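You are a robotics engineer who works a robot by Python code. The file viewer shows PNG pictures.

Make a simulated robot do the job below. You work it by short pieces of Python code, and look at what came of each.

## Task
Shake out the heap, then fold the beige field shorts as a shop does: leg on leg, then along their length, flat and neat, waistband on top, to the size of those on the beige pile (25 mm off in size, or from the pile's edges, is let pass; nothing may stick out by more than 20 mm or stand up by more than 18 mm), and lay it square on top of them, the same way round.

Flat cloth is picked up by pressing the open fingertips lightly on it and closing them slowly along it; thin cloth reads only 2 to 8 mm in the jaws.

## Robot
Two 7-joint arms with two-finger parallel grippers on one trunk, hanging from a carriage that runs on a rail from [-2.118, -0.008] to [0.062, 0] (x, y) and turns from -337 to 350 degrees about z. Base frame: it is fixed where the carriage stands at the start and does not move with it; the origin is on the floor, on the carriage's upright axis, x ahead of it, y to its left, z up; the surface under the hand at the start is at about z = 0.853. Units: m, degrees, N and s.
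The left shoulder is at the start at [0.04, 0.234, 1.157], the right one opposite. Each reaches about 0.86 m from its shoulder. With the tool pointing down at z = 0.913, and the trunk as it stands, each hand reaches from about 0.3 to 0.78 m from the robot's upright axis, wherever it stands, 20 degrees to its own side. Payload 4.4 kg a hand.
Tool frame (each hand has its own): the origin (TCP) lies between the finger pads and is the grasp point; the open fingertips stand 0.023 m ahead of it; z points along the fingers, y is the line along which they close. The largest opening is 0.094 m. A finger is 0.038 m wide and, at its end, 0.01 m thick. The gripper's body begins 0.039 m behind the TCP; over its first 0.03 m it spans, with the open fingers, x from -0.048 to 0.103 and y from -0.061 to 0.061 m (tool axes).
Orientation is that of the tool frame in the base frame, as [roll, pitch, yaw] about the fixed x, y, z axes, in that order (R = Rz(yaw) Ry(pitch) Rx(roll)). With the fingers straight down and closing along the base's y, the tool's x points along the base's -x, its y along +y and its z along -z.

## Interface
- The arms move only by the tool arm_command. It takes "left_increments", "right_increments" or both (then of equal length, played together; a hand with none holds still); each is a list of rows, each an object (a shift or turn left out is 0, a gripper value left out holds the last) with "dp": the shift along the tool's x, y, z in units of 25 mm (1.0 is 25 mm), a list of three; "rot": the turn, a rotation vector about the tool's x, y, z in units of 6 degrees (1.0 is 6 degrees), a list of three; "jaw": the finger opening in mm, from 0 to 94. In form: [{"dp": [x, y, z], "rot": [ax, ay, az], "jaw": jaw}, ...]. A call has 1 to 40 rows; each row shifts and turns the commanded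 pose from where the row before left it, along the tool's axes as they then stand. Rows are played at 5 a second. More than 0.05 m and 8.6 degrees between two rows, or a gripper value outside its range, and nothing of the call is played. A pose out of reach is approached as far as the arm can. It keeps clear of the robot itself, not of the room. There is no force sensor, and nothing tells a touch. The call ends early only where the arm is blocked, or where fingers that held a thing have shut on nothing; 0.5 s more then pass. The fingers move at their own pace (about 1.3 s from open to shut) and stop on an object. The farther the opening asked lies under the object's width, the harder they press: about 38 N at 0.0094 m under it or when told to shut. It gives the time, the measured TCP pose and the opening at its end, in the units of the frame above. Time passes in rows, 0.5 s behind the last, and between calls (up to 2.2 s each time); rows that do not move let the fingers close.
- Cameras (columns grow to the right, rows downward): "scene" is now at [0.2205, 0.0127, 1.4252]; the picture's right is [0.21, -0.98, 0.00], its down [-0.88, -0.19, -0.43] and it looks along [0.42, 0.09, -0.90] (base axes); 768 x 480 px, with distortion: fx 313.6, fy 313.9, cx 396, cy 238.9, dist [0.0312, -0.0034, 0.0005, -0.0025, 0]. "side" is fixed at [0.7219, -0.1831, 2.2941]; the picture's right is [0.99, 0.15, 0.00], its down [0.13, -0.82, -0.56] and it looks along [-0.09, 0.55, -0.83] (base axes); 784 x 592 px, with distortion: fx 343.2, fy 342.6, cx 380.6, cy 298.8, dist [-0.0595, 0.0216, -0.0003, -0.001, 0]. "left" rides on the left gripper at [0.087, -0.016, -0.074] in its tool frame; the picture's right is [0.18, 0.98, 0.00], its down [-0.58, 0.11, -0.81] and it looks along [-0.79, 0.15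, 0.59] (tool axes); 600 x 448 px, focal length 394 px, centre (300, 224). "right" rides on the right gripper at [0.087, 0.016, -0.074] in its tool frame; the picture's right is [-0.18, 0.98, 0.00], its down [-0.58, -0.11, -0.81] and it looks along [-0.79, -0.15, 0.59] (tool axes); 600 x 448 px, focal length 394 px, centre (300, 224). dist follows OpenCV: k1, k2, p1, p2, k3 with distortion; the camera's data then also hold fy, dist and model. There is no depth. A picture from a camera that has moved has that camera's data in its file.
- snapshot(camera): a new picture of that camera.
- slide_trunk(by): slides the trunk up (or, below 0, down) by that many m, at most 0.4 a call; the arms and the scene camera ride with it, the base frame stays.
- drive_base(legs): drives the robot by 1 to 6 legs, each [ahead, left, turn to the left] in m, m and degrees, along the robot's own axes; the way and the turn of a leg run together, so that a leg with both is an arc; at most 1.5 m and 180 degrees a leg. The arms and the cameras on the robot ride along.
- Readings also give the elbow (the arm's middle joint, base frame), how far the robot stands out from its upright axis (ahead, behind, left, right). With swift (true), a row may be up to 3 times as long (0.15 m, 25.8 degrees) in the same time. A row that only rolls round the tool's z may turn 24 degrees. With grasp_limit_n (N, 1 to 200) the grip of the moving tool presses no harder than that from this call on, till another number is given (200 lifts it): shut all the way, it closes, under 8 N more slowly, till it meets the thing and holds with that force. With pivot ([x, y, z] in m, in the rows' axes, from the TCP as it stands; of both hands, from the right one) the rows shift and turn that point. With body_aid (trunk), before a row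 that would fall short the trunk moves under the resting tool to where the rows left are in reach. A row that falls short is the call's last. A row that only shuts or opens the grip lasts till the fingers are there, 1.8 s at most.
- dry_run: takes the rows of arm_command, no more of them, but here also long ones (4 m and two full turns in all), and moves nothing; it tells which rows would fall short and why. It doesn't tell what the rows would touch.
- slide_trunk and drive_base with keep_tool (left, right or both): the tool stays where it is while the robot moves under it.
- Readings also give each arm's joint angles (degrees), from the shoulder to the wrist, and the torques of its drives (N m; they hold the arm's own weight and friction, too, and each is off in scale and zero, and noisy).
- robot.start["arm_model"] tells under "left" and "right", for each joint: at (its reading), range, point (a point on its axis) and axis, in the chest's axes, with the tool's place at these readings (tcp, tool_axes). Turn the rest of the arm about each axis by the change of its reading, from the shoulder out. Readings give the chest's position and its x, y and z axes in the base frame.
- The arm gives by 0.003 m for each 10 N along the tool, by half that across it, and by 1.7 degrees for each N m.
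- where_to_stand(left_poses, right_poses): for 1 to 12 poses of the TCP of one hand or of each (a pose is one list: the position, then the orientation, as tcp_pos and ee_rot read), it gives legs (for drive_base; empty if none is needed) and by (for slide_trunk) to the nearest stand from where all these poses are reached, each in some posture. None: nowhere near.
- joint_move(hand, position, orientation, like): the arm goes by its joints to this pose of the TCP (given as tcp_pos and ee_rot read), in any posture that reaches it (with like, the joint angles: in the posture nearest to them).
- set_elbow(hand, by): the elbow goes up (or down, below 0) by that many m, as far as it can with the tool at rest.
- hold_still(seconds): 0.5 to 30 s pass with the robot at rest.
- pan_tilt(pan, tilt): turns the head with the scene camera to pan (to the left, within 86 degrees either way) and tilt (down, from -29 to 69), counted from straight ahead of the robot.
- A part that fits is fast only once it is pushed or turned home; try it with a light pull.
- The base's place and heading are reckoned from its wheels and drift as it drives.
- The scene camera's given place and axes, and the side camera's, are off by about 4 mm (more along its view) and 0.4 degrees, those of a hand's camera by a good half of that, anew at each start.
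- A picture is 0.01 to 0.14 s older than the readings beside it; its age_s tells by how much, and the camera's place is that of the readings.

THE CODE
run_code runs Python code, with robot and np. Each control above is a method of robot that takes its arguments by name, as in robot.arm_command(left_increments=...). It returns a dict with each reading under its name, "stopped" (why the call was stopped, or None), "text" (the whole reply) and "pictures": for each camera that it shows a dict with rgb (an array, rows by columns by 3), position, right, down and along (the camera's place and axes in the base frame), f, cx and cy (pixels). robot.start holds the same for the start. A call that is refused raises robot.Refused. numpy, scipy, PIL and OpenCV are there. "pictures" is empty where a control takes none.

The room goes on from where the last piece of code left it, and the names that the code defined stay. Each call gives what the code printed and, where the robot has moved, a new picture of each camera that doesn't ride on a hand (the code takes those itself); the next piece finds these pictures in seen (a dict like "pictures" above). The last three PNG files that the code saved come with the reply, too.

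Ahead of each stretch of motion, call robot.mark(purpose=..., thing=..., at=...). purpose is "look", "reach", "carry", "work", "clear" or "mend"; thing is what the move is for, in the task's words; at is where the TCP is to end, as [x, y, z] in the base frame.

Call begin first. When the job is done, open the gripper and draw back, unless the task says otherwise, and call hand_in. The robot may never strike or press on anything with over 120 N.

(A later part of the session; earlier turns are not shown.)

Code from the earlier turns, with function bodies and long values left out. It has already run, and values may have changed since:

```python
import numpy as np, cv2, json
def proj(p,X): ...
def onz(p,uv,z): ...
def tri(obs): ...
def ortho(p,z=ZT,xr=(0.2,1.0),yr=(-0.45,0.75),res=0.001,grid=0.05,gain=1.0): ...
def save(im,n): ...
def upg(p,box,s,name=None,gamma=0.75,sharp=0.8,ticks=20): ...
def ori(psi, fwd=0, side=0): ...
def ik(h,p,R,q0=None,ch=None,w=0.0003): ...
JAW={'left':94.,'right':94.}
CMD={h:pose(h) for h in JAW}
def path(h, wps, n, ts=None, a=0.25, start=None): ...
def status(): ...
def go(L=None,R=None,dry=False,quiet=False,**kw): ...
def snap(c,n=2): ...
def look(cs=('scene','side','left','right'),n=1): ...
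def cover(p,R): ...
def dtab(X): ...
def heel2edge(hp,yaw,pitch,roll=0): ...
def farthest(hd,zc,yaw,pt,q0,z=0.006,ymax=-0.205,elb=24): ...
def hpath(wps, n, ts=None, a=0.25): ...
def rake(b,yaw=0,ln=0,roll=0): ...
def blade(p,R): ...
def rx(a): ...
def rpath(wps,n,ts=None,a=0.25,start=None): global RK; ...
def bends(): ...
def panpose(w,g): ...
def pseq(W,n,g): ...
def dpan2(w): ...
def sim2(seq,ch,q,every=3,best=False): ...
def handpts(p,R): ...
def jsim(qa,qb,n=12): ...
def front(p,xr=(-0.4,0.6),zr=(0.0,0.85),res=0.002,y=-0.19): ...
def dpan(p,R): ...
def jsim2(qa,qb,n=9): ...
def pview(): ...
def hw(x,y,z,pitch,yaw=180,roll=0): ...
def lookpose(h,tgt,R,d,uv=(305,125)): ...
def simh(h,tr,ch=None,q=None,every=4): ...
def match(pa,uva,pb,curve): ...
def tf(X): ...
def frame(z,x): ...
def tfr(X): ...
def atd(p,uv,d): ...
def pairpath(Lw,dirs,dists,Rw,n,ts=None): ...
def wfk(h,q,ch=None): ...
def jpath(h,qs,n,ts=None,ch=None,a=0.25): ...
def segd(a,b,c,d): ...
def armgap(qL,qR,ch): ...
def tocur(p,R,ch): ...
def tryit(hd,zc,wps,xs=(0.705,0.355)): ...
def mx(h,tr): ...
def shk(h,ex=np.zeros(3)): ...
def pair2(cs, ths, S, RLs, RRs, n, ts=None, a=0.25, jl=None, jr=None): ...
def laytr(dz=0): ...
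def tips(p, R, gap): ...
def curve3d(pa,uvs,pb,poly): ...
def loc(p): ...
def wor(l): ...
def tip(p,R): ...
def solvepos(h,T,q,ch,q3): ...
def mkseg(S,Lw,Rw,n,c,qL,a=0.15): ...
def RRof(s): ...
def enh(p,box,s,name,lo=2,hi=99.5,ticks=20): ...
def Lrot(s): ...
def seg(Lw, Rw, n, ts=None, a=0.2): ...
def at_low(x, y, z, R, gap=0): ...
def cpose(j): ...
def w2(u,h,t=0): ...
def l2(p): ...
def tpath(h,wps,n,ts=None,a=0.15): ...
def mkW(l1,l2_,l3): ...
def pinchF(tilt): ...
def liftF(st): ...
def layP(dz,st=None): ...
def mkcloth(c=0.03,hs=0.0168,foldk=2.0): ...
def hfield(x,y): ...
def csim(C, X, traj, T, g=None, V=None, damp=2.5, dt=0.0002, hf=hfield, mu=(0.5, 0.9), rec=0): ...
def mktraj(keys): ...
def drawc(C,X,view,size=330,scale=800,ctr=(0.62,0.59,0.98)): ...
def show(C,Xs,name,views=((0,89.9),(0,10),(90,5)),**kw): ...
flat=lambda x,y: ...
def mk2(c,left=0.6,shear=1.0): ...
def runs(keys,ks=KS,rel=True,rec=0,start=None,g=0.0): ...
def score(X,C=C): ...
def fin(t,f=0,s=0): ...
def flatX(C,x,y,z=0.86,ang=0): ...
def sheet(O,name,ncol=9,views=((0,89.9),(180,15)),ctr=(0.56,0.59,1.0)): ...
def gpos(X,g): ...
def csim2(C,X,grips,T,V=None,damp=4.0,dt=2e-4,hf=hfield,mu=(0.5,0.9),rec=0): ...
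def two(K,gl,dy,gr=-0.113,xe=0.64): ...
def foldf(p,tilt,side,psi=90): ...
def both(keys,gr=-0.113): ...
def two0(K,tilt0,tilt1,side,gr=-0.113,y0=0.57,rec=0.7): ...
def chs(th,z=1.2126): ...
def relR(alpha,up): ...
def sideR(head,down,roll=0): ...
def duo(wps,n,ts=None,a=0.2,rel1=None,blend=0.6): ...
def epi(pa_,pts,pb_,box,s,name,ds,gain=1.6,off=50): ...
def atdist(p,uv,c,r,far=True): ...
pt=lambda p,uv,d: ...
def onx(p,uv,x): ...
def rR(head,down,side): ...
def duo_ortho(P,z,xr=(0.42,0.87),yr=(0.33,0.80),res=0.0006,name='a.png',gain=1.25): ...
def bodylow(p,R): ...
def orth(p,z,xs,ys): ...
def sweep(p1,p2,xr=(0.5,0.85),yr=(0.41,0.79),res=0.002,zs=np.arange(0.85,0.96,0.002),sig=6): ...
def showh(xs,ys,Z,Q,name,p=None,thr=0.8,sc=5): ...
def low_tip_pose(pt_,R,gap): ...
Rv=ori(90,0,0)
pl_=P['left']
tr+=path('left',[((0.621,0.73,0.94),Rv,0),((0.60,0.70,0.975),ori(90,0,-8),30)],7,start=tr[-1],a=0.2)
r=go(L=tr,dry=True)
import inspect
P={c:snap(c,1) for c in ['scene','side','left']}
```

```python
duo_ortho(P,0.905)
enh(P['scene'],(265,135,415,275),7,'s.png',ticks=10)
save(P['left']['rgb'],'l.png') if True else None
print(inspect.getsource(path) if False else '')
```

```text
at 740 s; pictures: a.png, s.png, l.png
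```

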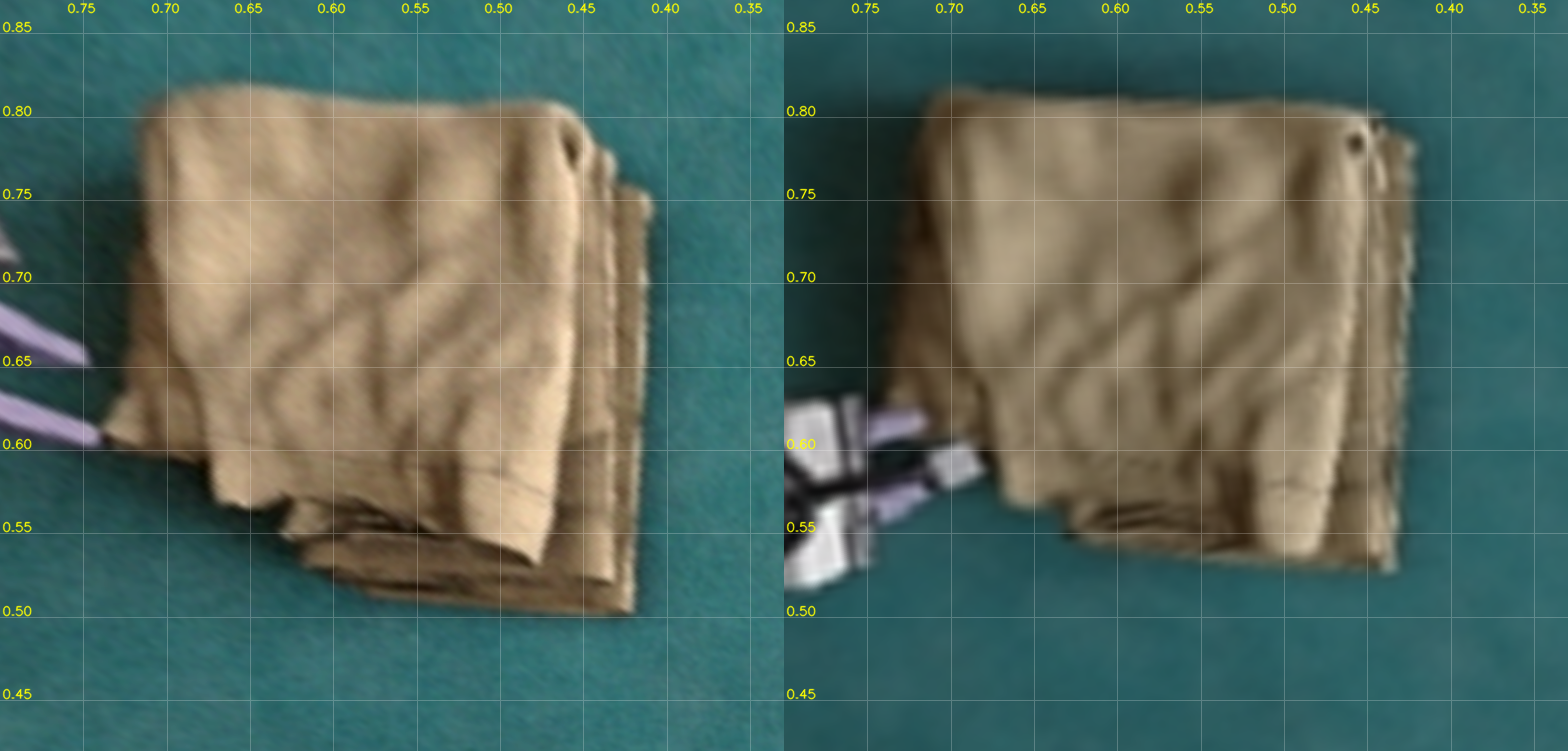

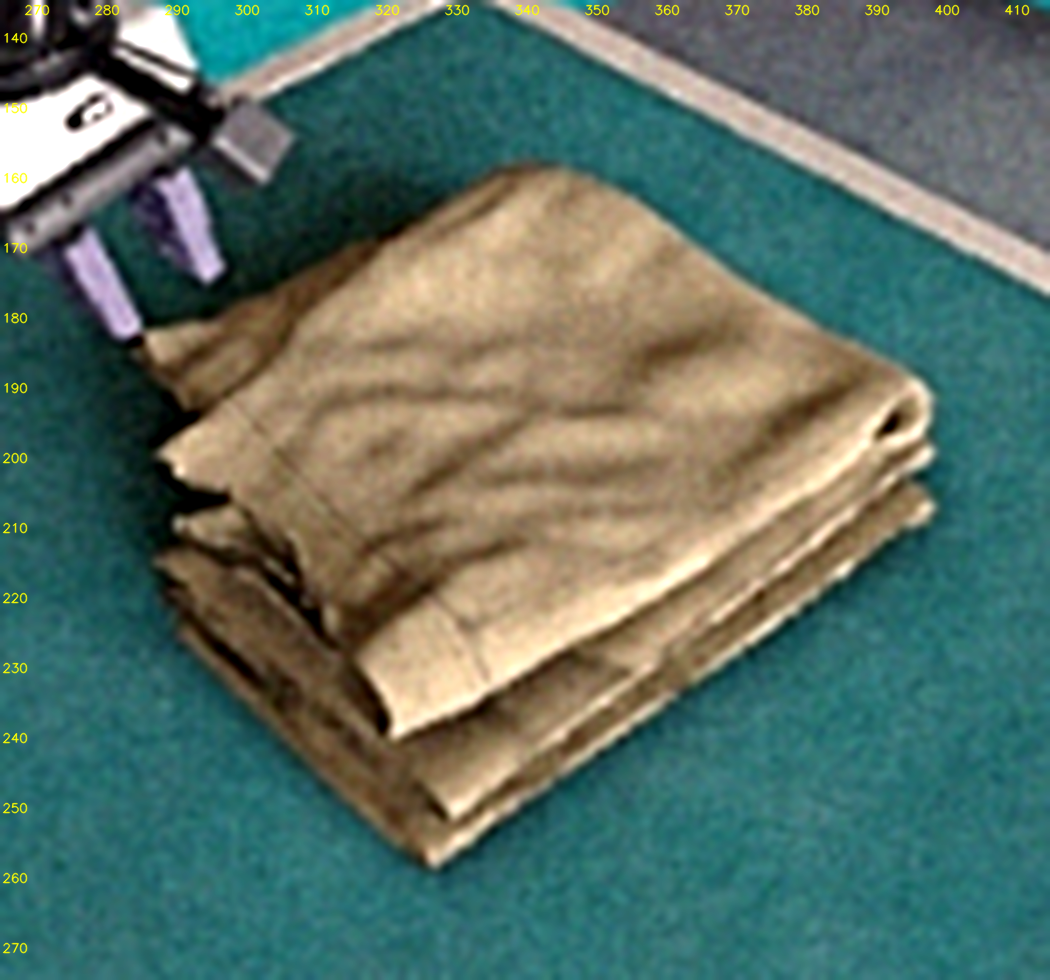

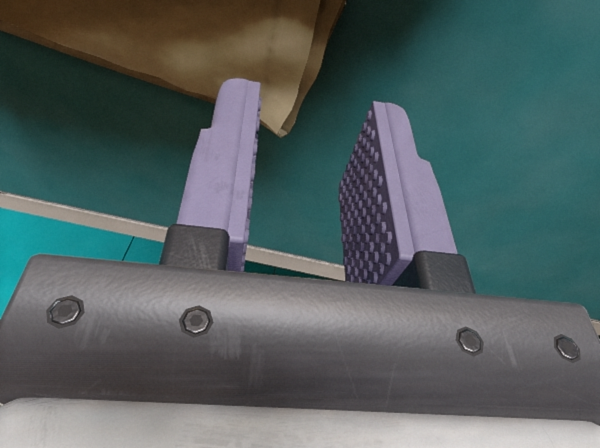

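```python
P={c:snap(c,3) for c in ['scene','side']}
xs,ys,Z,Q=sweep(P['scene'],P['side'],sig=5)
showh(xs,ys,Z,Q,'a.png',P['scene'])
R0=ori(90,0,0)
print(np.round(R0.as_matrix() if hasattr(R0,'as_matrix') else R0,2))
print(tips(np.array([0.565,0.53,0.912]),R0,0))
print(CMD, JAW)
```

```text
[[-0. -1.  0.]
 [-1.  0.  0.]
 [-0.  0. -1.]]
[[0.565 0.549 0.889]
 [0.575 0.549 0.889]
 [0.565 0.511 0.889]
 [0.575 0.511 0.889]
 [0.565 0.549 0.889]
 [0.555 0.549 0.889]
 [0.565 0.511 0.889]
 [0.555 0.511 0.889]]
{'left': (array([0.6  , 0.7  , 0.975]), Rotation.from_matrix(array([[-1.67400815e-16, -9.90268069e-01,  1.39173101e-01],
                            [-1.00000000e+00,  1.65666092e-16, -2.77555756e-17],
                            [ 0.00000000e+00, -1.39173101e-01, -9.90268069e-01]]))), 'right': (array([ 0.6233, -0.2177,  1.0399]), Rotation.from_matrix(array([[ 0.64925418,  0.22058084,  0.72788261],
                            [-0.01586743, -0.95288399,  0.30291966],
                            [ 0.76040597, -0.20822148, -0.61516387]])))} {'left': np.float64(30.0), 'right': np.float64(45.0)}
at 740 s; pictures: a.png
```

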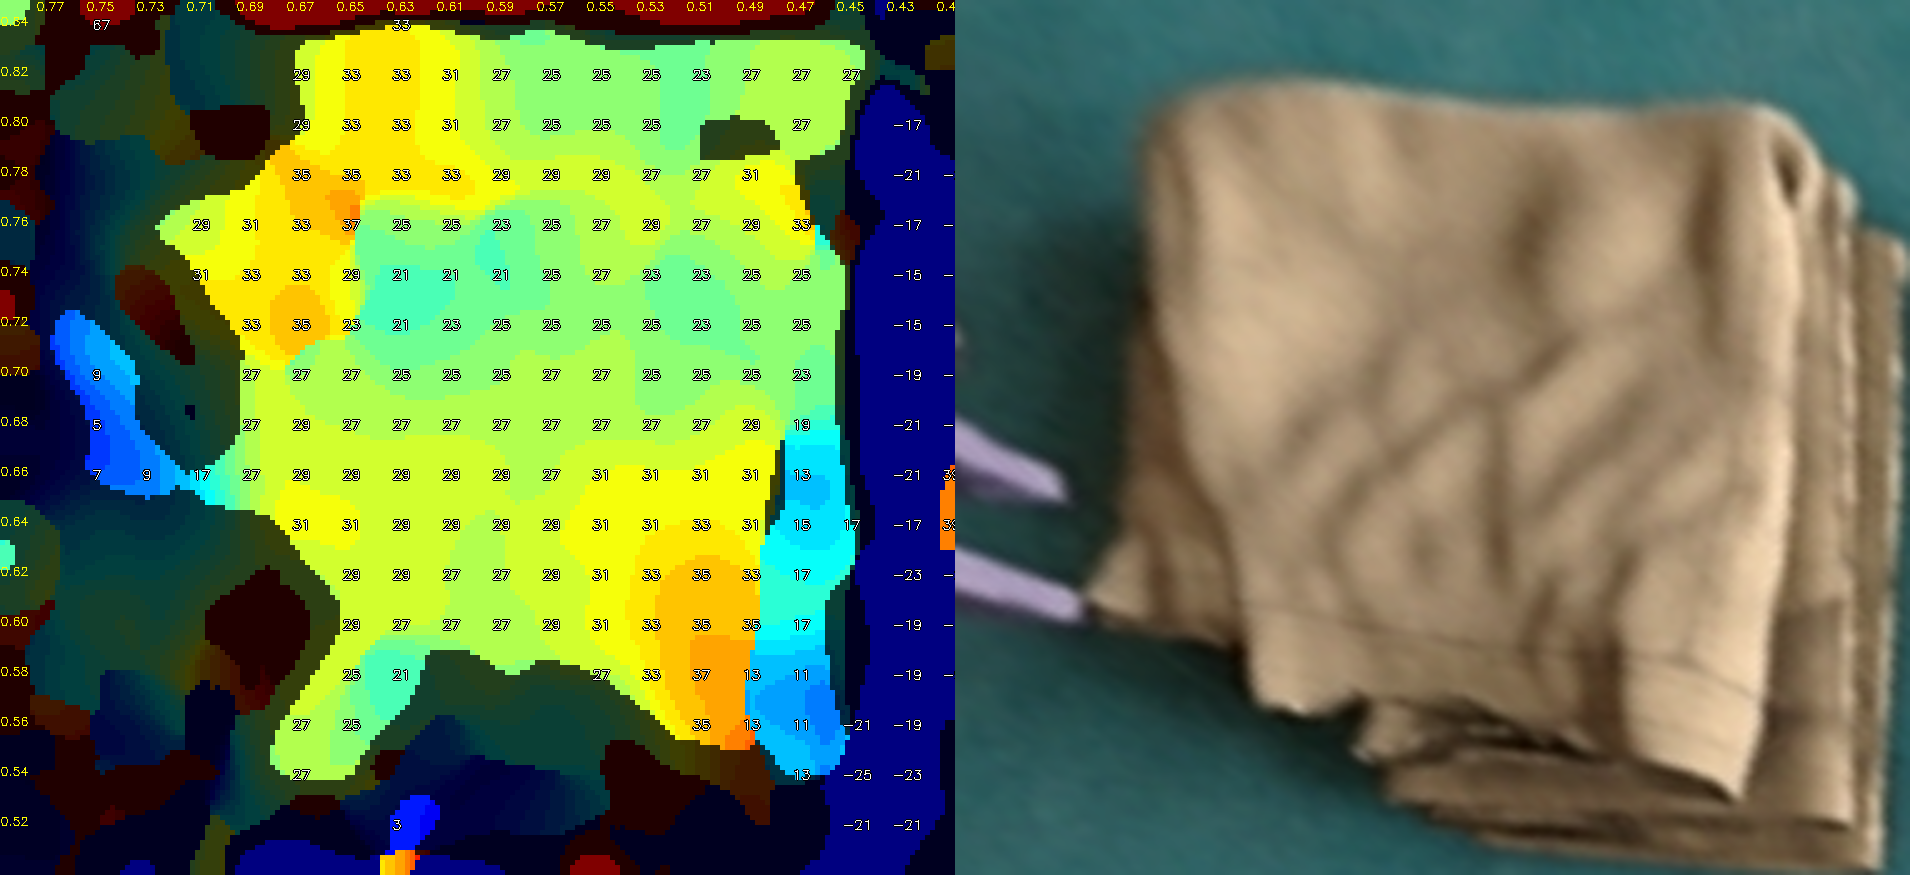

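```python
R0=ori(90,0,0)
tr=path('left',[(np.array([0.585,0.62,0.98]),ori(90,0,-3),10),(np.array([0.570,0.538,0.958]),R0,0)],8)
print(mx('left',tr)); d=go(L=tr,dry=True)
robot.mark(purpose='reach',thing='waistband of the beige field shorts',at=[0.570,0.538,0.958])
r=go(L=tr)
status()
P={c:snap(c,2) for c in ['scene','side','left']}
save(P['left']['rgb'],'l.png')
enh(P['scene'],(265,135,415,275),7,'s.png',ticks=10)
```

```text
(np.float64(37.29671996423575), np.float64(45.00654349005643))
left 8 rows; max step mm 37.3 deg 45.0
every row is in reach
Traceback (most recent call last):
  File "code298", line 5, in <module>
    r=go(L=tr)
  File "code4", line 77, in go
    r=upd(robot.arm_command(**args,**kw))
          ~~~~~~~~~~~~~~~~~^^^^^^^^^^^^^
Refused: row 1 steps farther than a row can; nothing moved
at 740 s; pictures: scene, side
```

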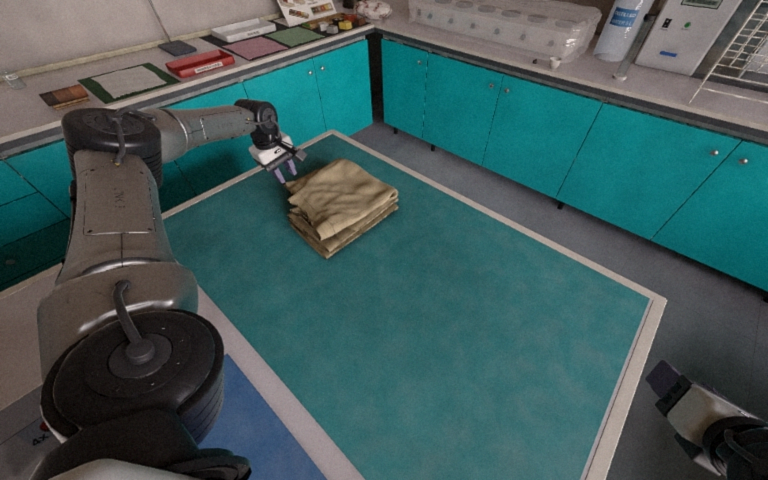

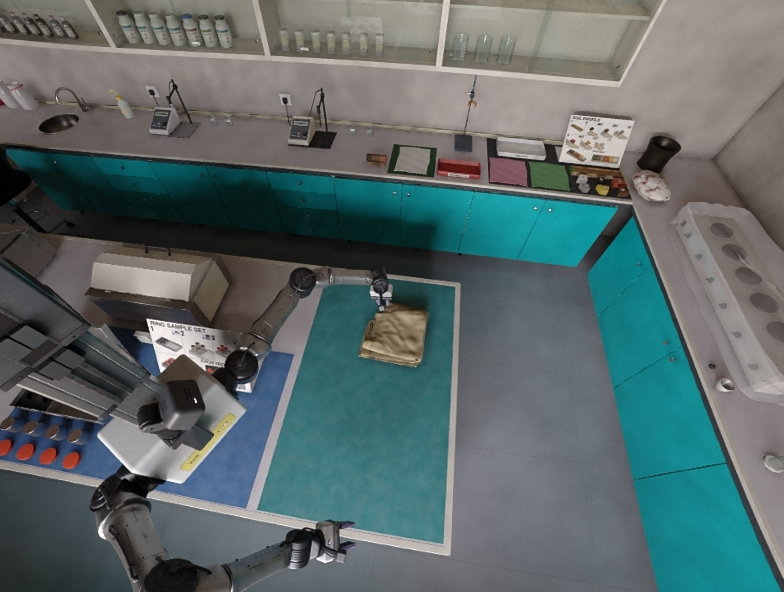

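```python
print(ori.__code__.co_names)
from scipy.spatial.transform import Rotation as _Rt
R0=_Rt.from_matrix(np.diag([-1.,1.,-1.]))
print(np.round(ori(90,0,-8).as_matrix(),3)); print(CMD['left'][0], np.round(CMD['left'][1].as_matrix(),3), JAW)
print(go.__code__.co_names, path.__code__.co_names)
Rv=ori(90,0,0)
tr=path('left',[(np.array([0.585,0.62,0.98]),ori(90,0,-3),10),(np.array([0.570,0.538,0.958]),Rv,0)],8)
print(mx('left',tr)); d_=go(L=tr,dry=True)
for t in tr: print(np.round(t[0],3),t[2])
```

```text
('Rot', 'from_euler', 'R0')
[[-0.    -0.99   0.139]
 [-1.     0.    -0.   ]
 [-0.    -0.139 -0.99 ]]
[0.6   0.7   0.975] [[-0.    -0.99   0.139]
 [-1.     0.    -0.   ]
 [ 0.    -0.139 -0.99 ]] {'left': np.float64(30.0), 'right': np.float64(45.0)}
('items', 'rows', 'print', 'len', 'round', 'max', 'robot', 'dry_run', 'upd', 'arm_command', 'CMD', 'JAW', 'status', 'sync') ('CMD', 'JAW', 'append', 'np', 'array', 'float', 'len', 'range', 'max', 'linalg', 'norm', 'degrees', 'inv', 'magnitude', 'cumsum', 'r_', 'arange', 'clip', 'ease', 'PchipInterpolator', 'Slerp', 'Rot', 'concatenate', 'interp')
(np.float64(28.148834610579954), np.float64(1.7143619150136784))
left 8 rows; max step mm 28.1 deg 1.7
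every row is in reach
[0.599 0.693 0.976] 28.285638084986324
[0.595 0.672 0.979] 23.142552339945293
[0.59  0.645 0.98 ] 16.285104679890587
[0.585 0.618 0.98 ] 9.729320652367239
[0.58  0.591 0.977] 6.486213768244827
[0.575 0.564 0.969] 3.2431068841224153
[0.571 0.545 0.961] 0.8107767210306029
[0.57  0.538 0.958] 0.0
at 740 s; pictures: scene, side
```

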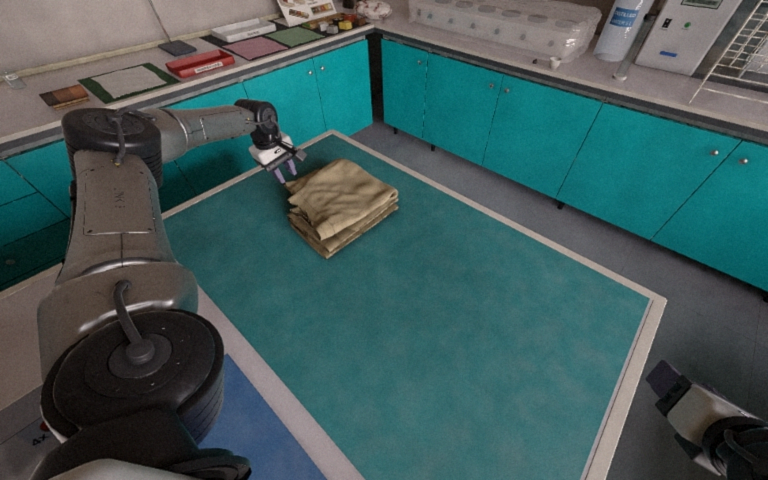

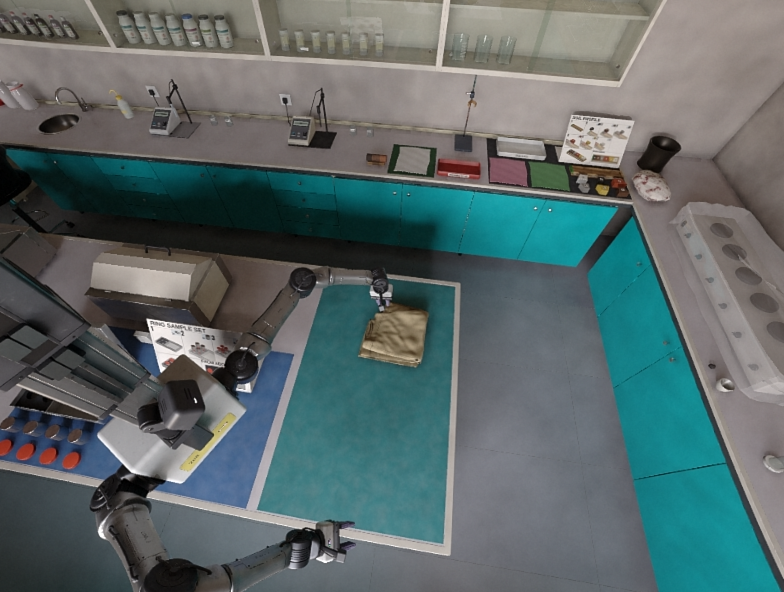

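```python
tr=[(p,R_,0.0) for p,R_,j in tr]
robot.mark(purpose='reach',thing='waistband of the beige field shorts',at=[0.570,0.538,0.958])
r=go(L=tr)
status()
P={c:snap(c,2) for c in ['scene','side','left']}
save(P['left']['rgb'],'l.png')
enh(P['scene'],(265,135,415,275),7,'s.png',ticks=10)
```

```text
left [0.5697 0.5374 0.9574] err [-0.3 -0.6 -0.6] mm 0.3 deg; grip 0.0 q [61.9, 108.8, -88.5, 95.9, -83.0, 64.0, -79.4] tq [2.93, 11.53, 7.65, -1.21, 0.14, -0.06, 0.05] elbow [0.274, 0.561, 1.258]
right [ 0.6234 -0.2176  1.0399] err [0.1 0.1 0. ] mm 0.1 deg; grip 0.0448 q [119.3, 2.8, -146.4, 96.2, -11.3, -14.3, -16.3] tq [19.35, 1.32, 5.52, -4.53, -0.25, -0.28, -0.15] elbow [0.305, -0.373, 1.375]
t 741.6 chest [0.0589, 0.0002, 1.2142] [0.054, -0.0007, -24.9] stopped None
left [0.5697 0.5374 0.9574] err [-0.3 -0.6 -0.6] mm 0.3 deg; grip 0.0 q [61.9, 108.8, -88.5, 95.9, -83.0, 64.0, -79.4] tq [2.93, 11.53, 7.65, -1.21, 0.14, -0.06, 0.05] elbow [0.274, 0.561, 1.258]
right [ 0.6234 -0.2176  1.0399] err [0.1 0.1 0. ] mm 0.1 deg; grip 0.0448 q [119.3, 2.8, -146.4, 96.2, -11.3, -14.3, -16.3] tq [19.35, 1.32, 5.52, -4.53, -0.25, -0.28, -0.15] elbow [0.305, -0.373, 1.375]
t 741.6 chest [0.0589, 0.0002, 1.2142] [0.054, -0.0007, -24.9] stopped None
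at 742 s; pictures: scene, side, l.png, s.png
```

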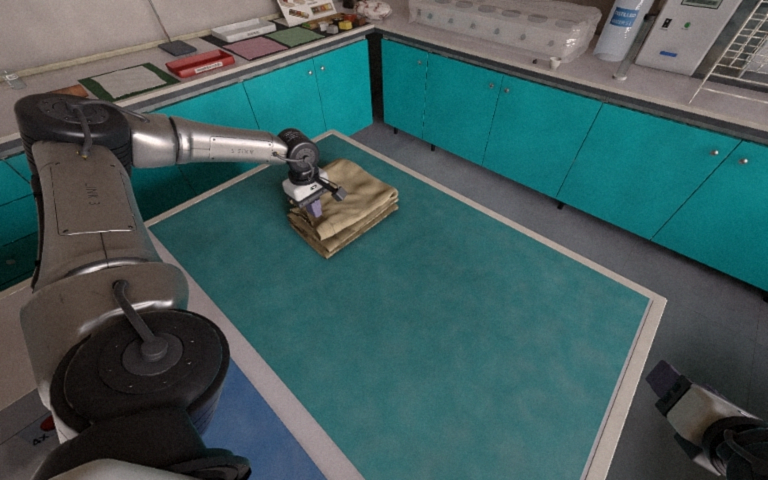

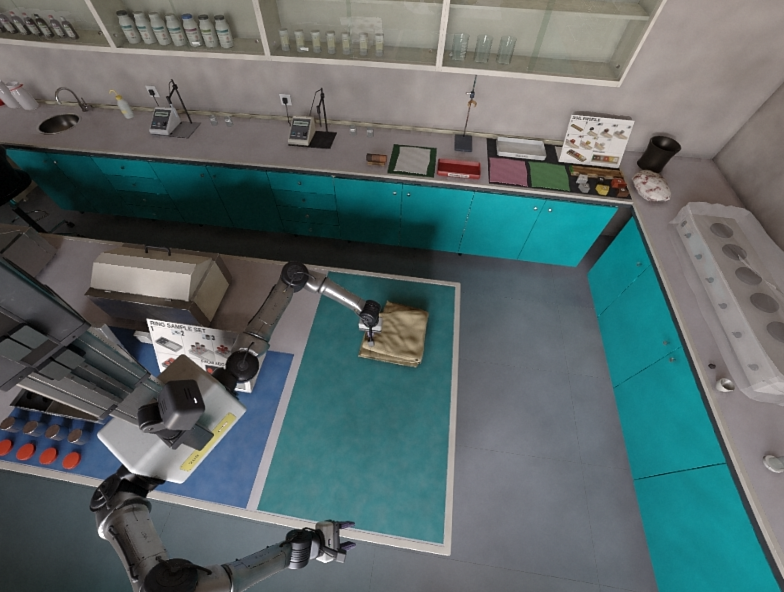

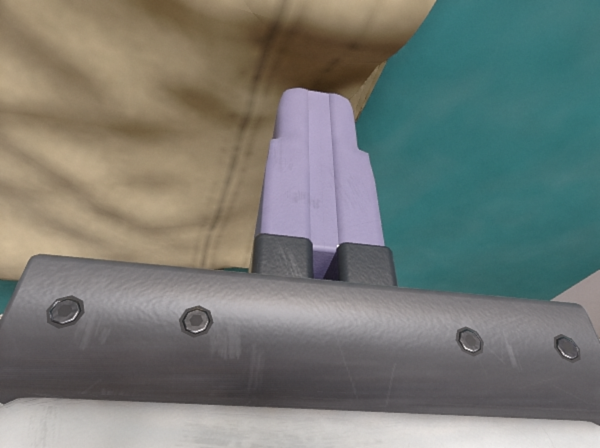

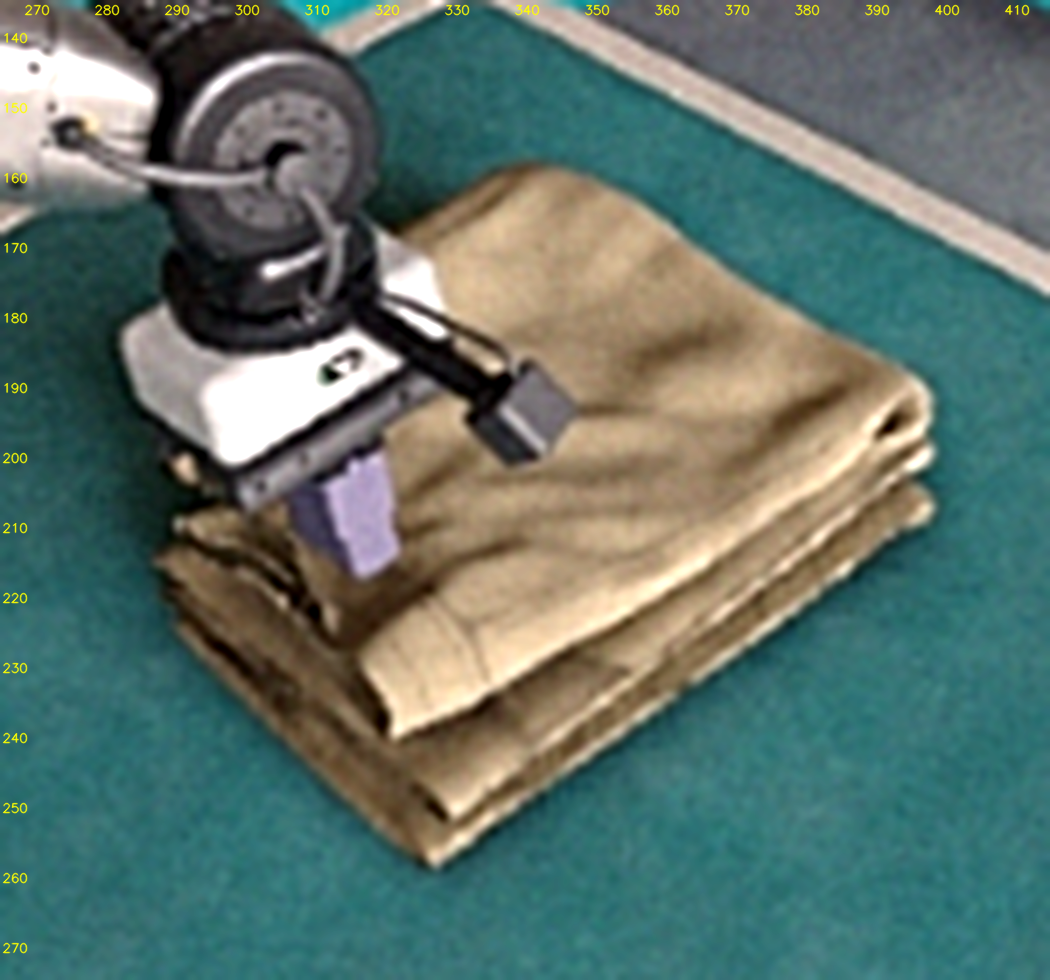

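```python
tr=path('left',[(np.array([0.570,0.540,0.913]),Rv,0)],6)
robot.mark(purpose='work',thing='square the waistband of the beige field shorts',at=[0.568,0.505,0.912])
r=go(L=tr)
P={c:snap(c,2) for c in ['scene','side','left']}
save(P['left']['rgb'],'l.png')
enh(P['scene'],(265,135,415,275),7,'s.png',ticks=10)
```

```text
left [0.5703 0.5394 0.9139] err [ 0.3 -0.6  0.9] mm 0.4 deg; grip 0.0 q [59.9, 105.6, -93.4, 93.2, -82.6, 57.0, -79.9] tq [2.13, 12.16, 5.52, -1.24, 0.13, -0.29, 0.06] elbow [0.292, 0.557, 1.248]
right [ 0.6237 -0.2174  1.0401] err [0.4 0.3 0.2] mm 0.0 deg; grip 0.0448 q [119.3, 2.8, -146.4, 96.2, -11.3, -14.3, -16.3] tq [18.79, 0.84, 5.45, -4.81, -0.25, -0.32, -0.17] elbow [0.305, -0.373, 1.375]
t 743.1 chest [0.0592, 0.0005, 1.2143] [0.0541, -0.0007, -24.9] stopped None
at 743 s; pictures: scene, side, l.png, s.png
```

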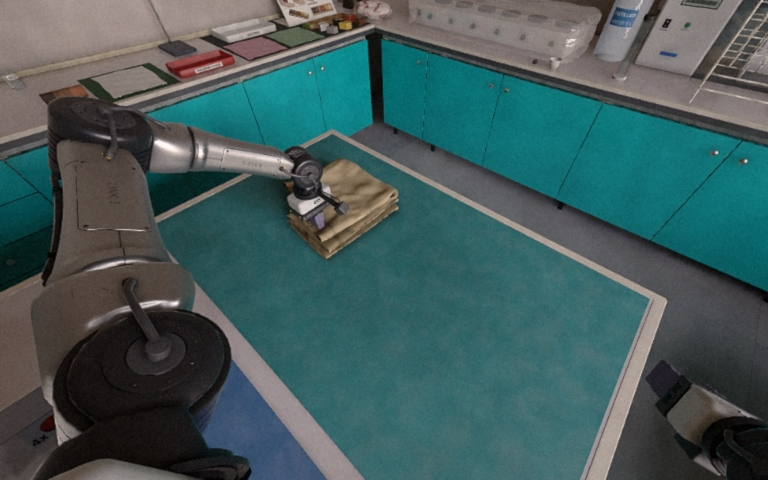

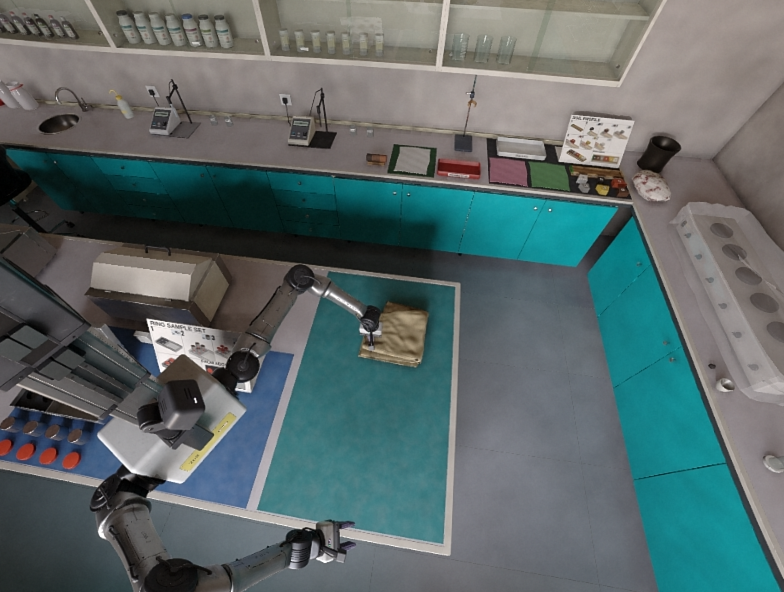

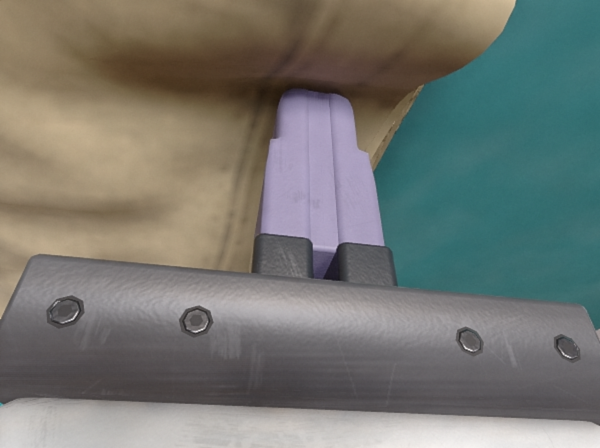

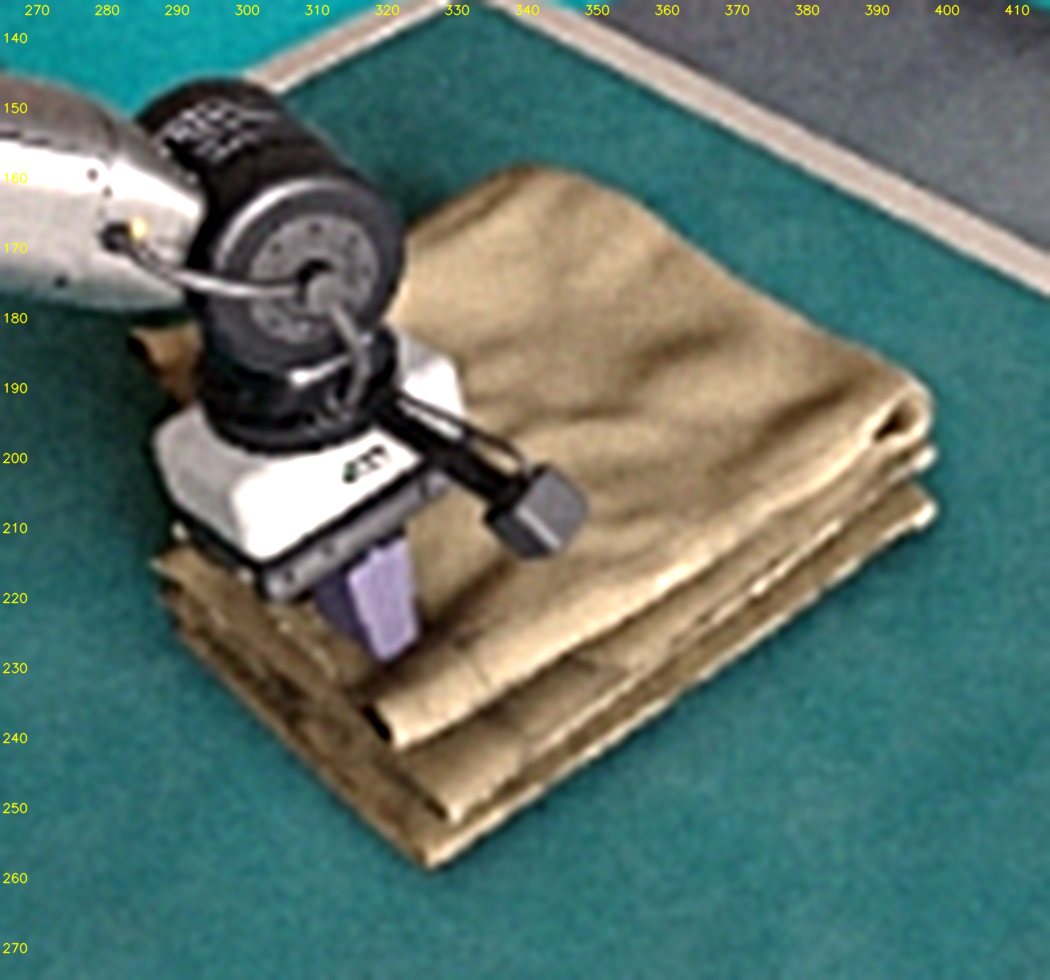

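```python
tr=path('left',[(np.array([0.5695,0.536,0.912]),Rv,0),(np.array([0.567,0.510,0.912]),Rv,0)],9)
r=go(L=tr)
P={c:snap(c,2) for c in ['scene','side','left']}
save(P['left']['rgb'],'l.png')
enh(P['scene'],(265,135,415,275),7,'s.png',ticks=10)
duo_ortho(P,0.9)
```

```text
left [0.5675 0.5114 0.9135] err [0.5 1.4 1.5] mm 0.4 deg; grip 0.0 q [61.6, 105.5, -93.8, 98.2, -86.8, 58.1, -73.2] tq [2.98, 8.47, 5.7, 1.4, 0.51, -0.14, 0.17] elbow [0.292, 0.558, 1.245]
right [ 0.6238 -0.2168  1.04  ] err [0.5 0.9 0.1] mm 0.0 deg; grip 0.0448 q [119.3, 2.8, -146.4, 96.2, -11.3, -14.3, -16.3] tq [19.57, 1.02, 5.53, -4.55, -0.25, -0.29, -0.18] elbow [0.305, -0.373, 1.375]
t 745.3 chest [0.0593, 0.0009, 1.214] [0.0541, -0.0007, -24.9] stopped None
at 745 s; pictures: scene, side, l.png, s.png, a.png
```

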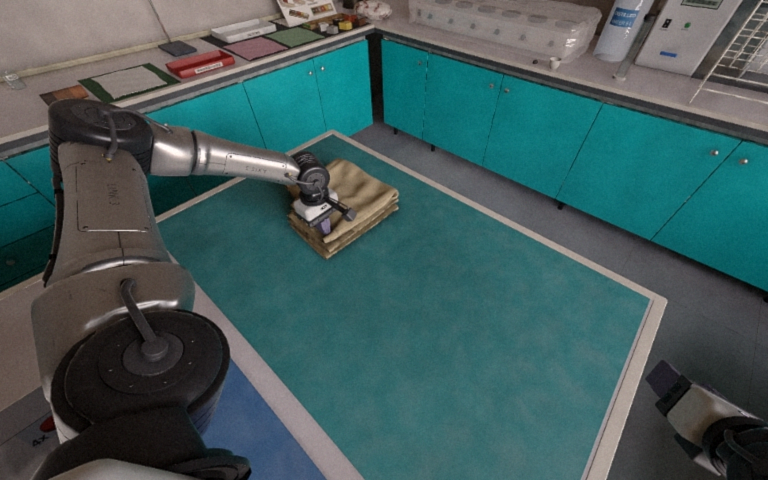

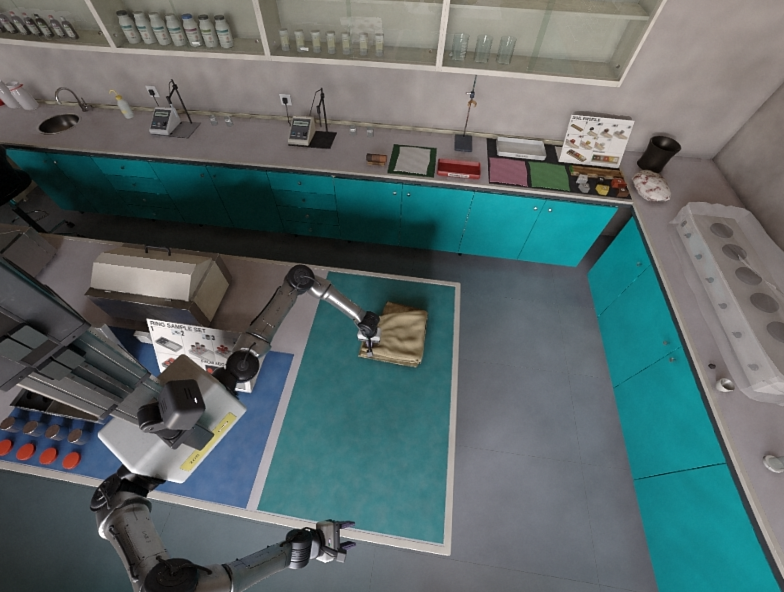

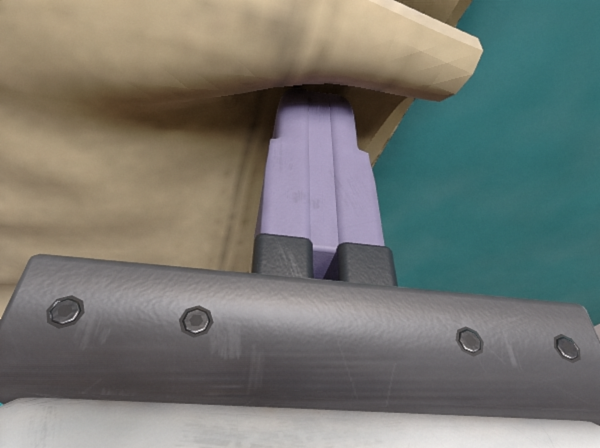

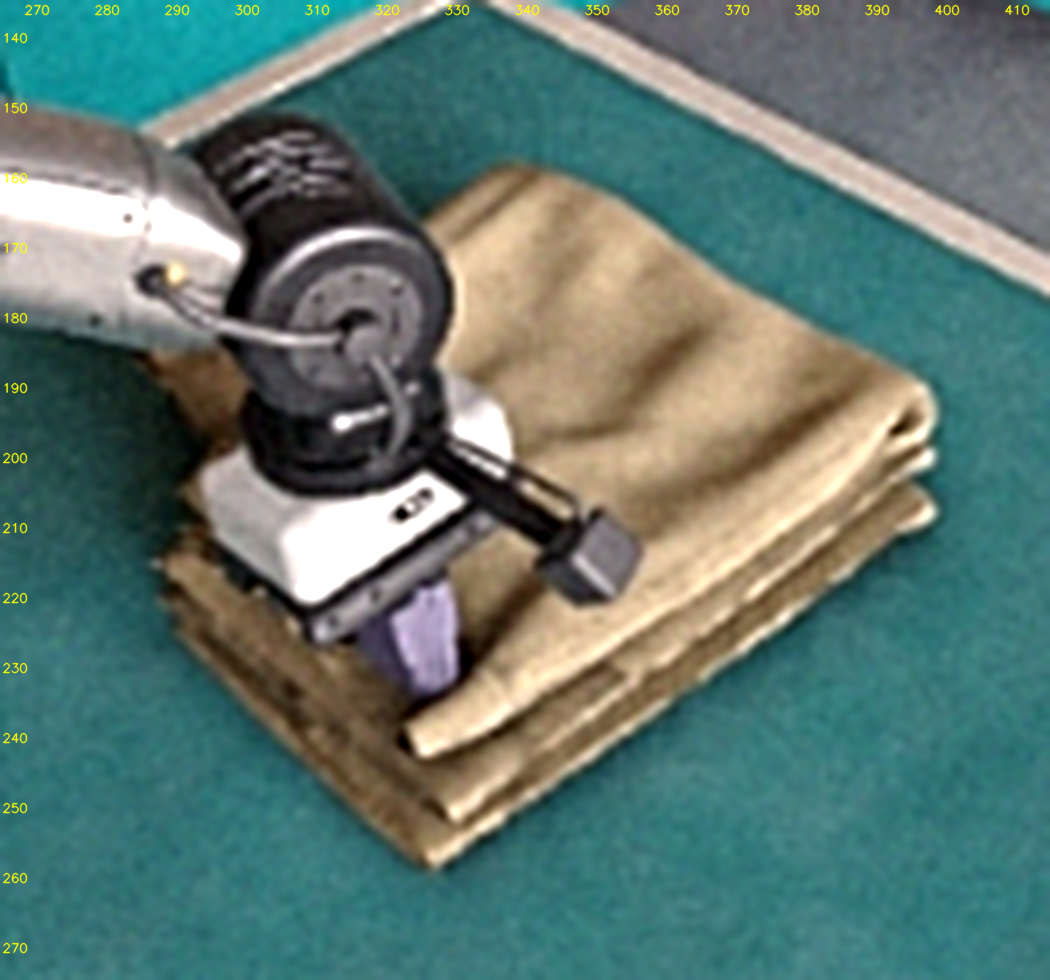

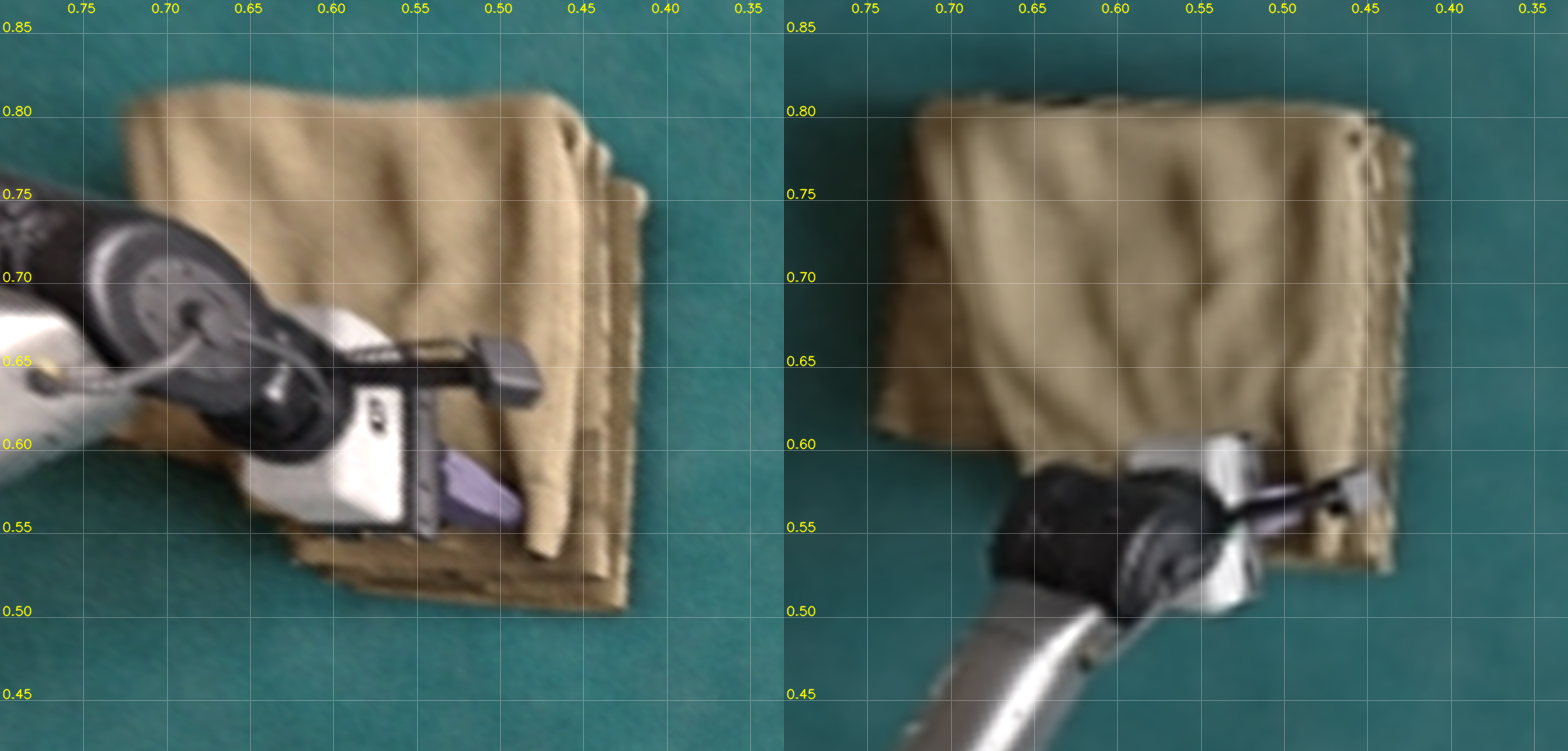

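```python
tr=path('left',[(np.array([0.567,0.506,0.920]),Rv,0),(np.array([0.566,0.490,0.922]),Rv,0),(np.array([0.565,0.479,0.918]),Rv,0),(np.array([0.565,0.476,0.911]),Rv,0)],10)
robot.mark(purpose='work',thing='press the waistband fold of the beige field shorts flat',at=[0.565,0.476,0.911])
r=go(L=tr)
P={c:snap(c,2) for c in ['scene','side','left']}
save(P['left']['rgb'],'l.png')
enh(P['scene'],(265,135,415,275),7,'s.png',ticks=10)
duo_ortho(P,0.9)
```

```text
left [0.5654 0.4774 0.9131] err [0.4 1.4 2.1] mm 0.4 deg; grip 0.0 q [60.6, 104.6, -92.1, 103.1, -89.9, 58.6, -66.6] tq [3.47, 9.43, 5.41, 0.98, 0.21, -0.41, 0.15] elbow [0.297, 0.556, 1.245]
right [ 0.6238 -0.2169  1.0401] err [0.5 0.8 0.2] mm 0.0 deg; grip 0.0448 q [119.3, 2.8, -146.4, 96.2, -11.3, -14.3, -16.3] tq [19.01, 0.8, 5.44, -4.62, -0.21, -0.29, -0.18] elbow [0.305, -0.373, 1.375]
t 747.5 chest [0.0592, 0.0008, 1.2141] [0.054, -0.0007, -24.9] stopped None
at 747 s; pictures: scene, side, l.png, s.png, a.png
```

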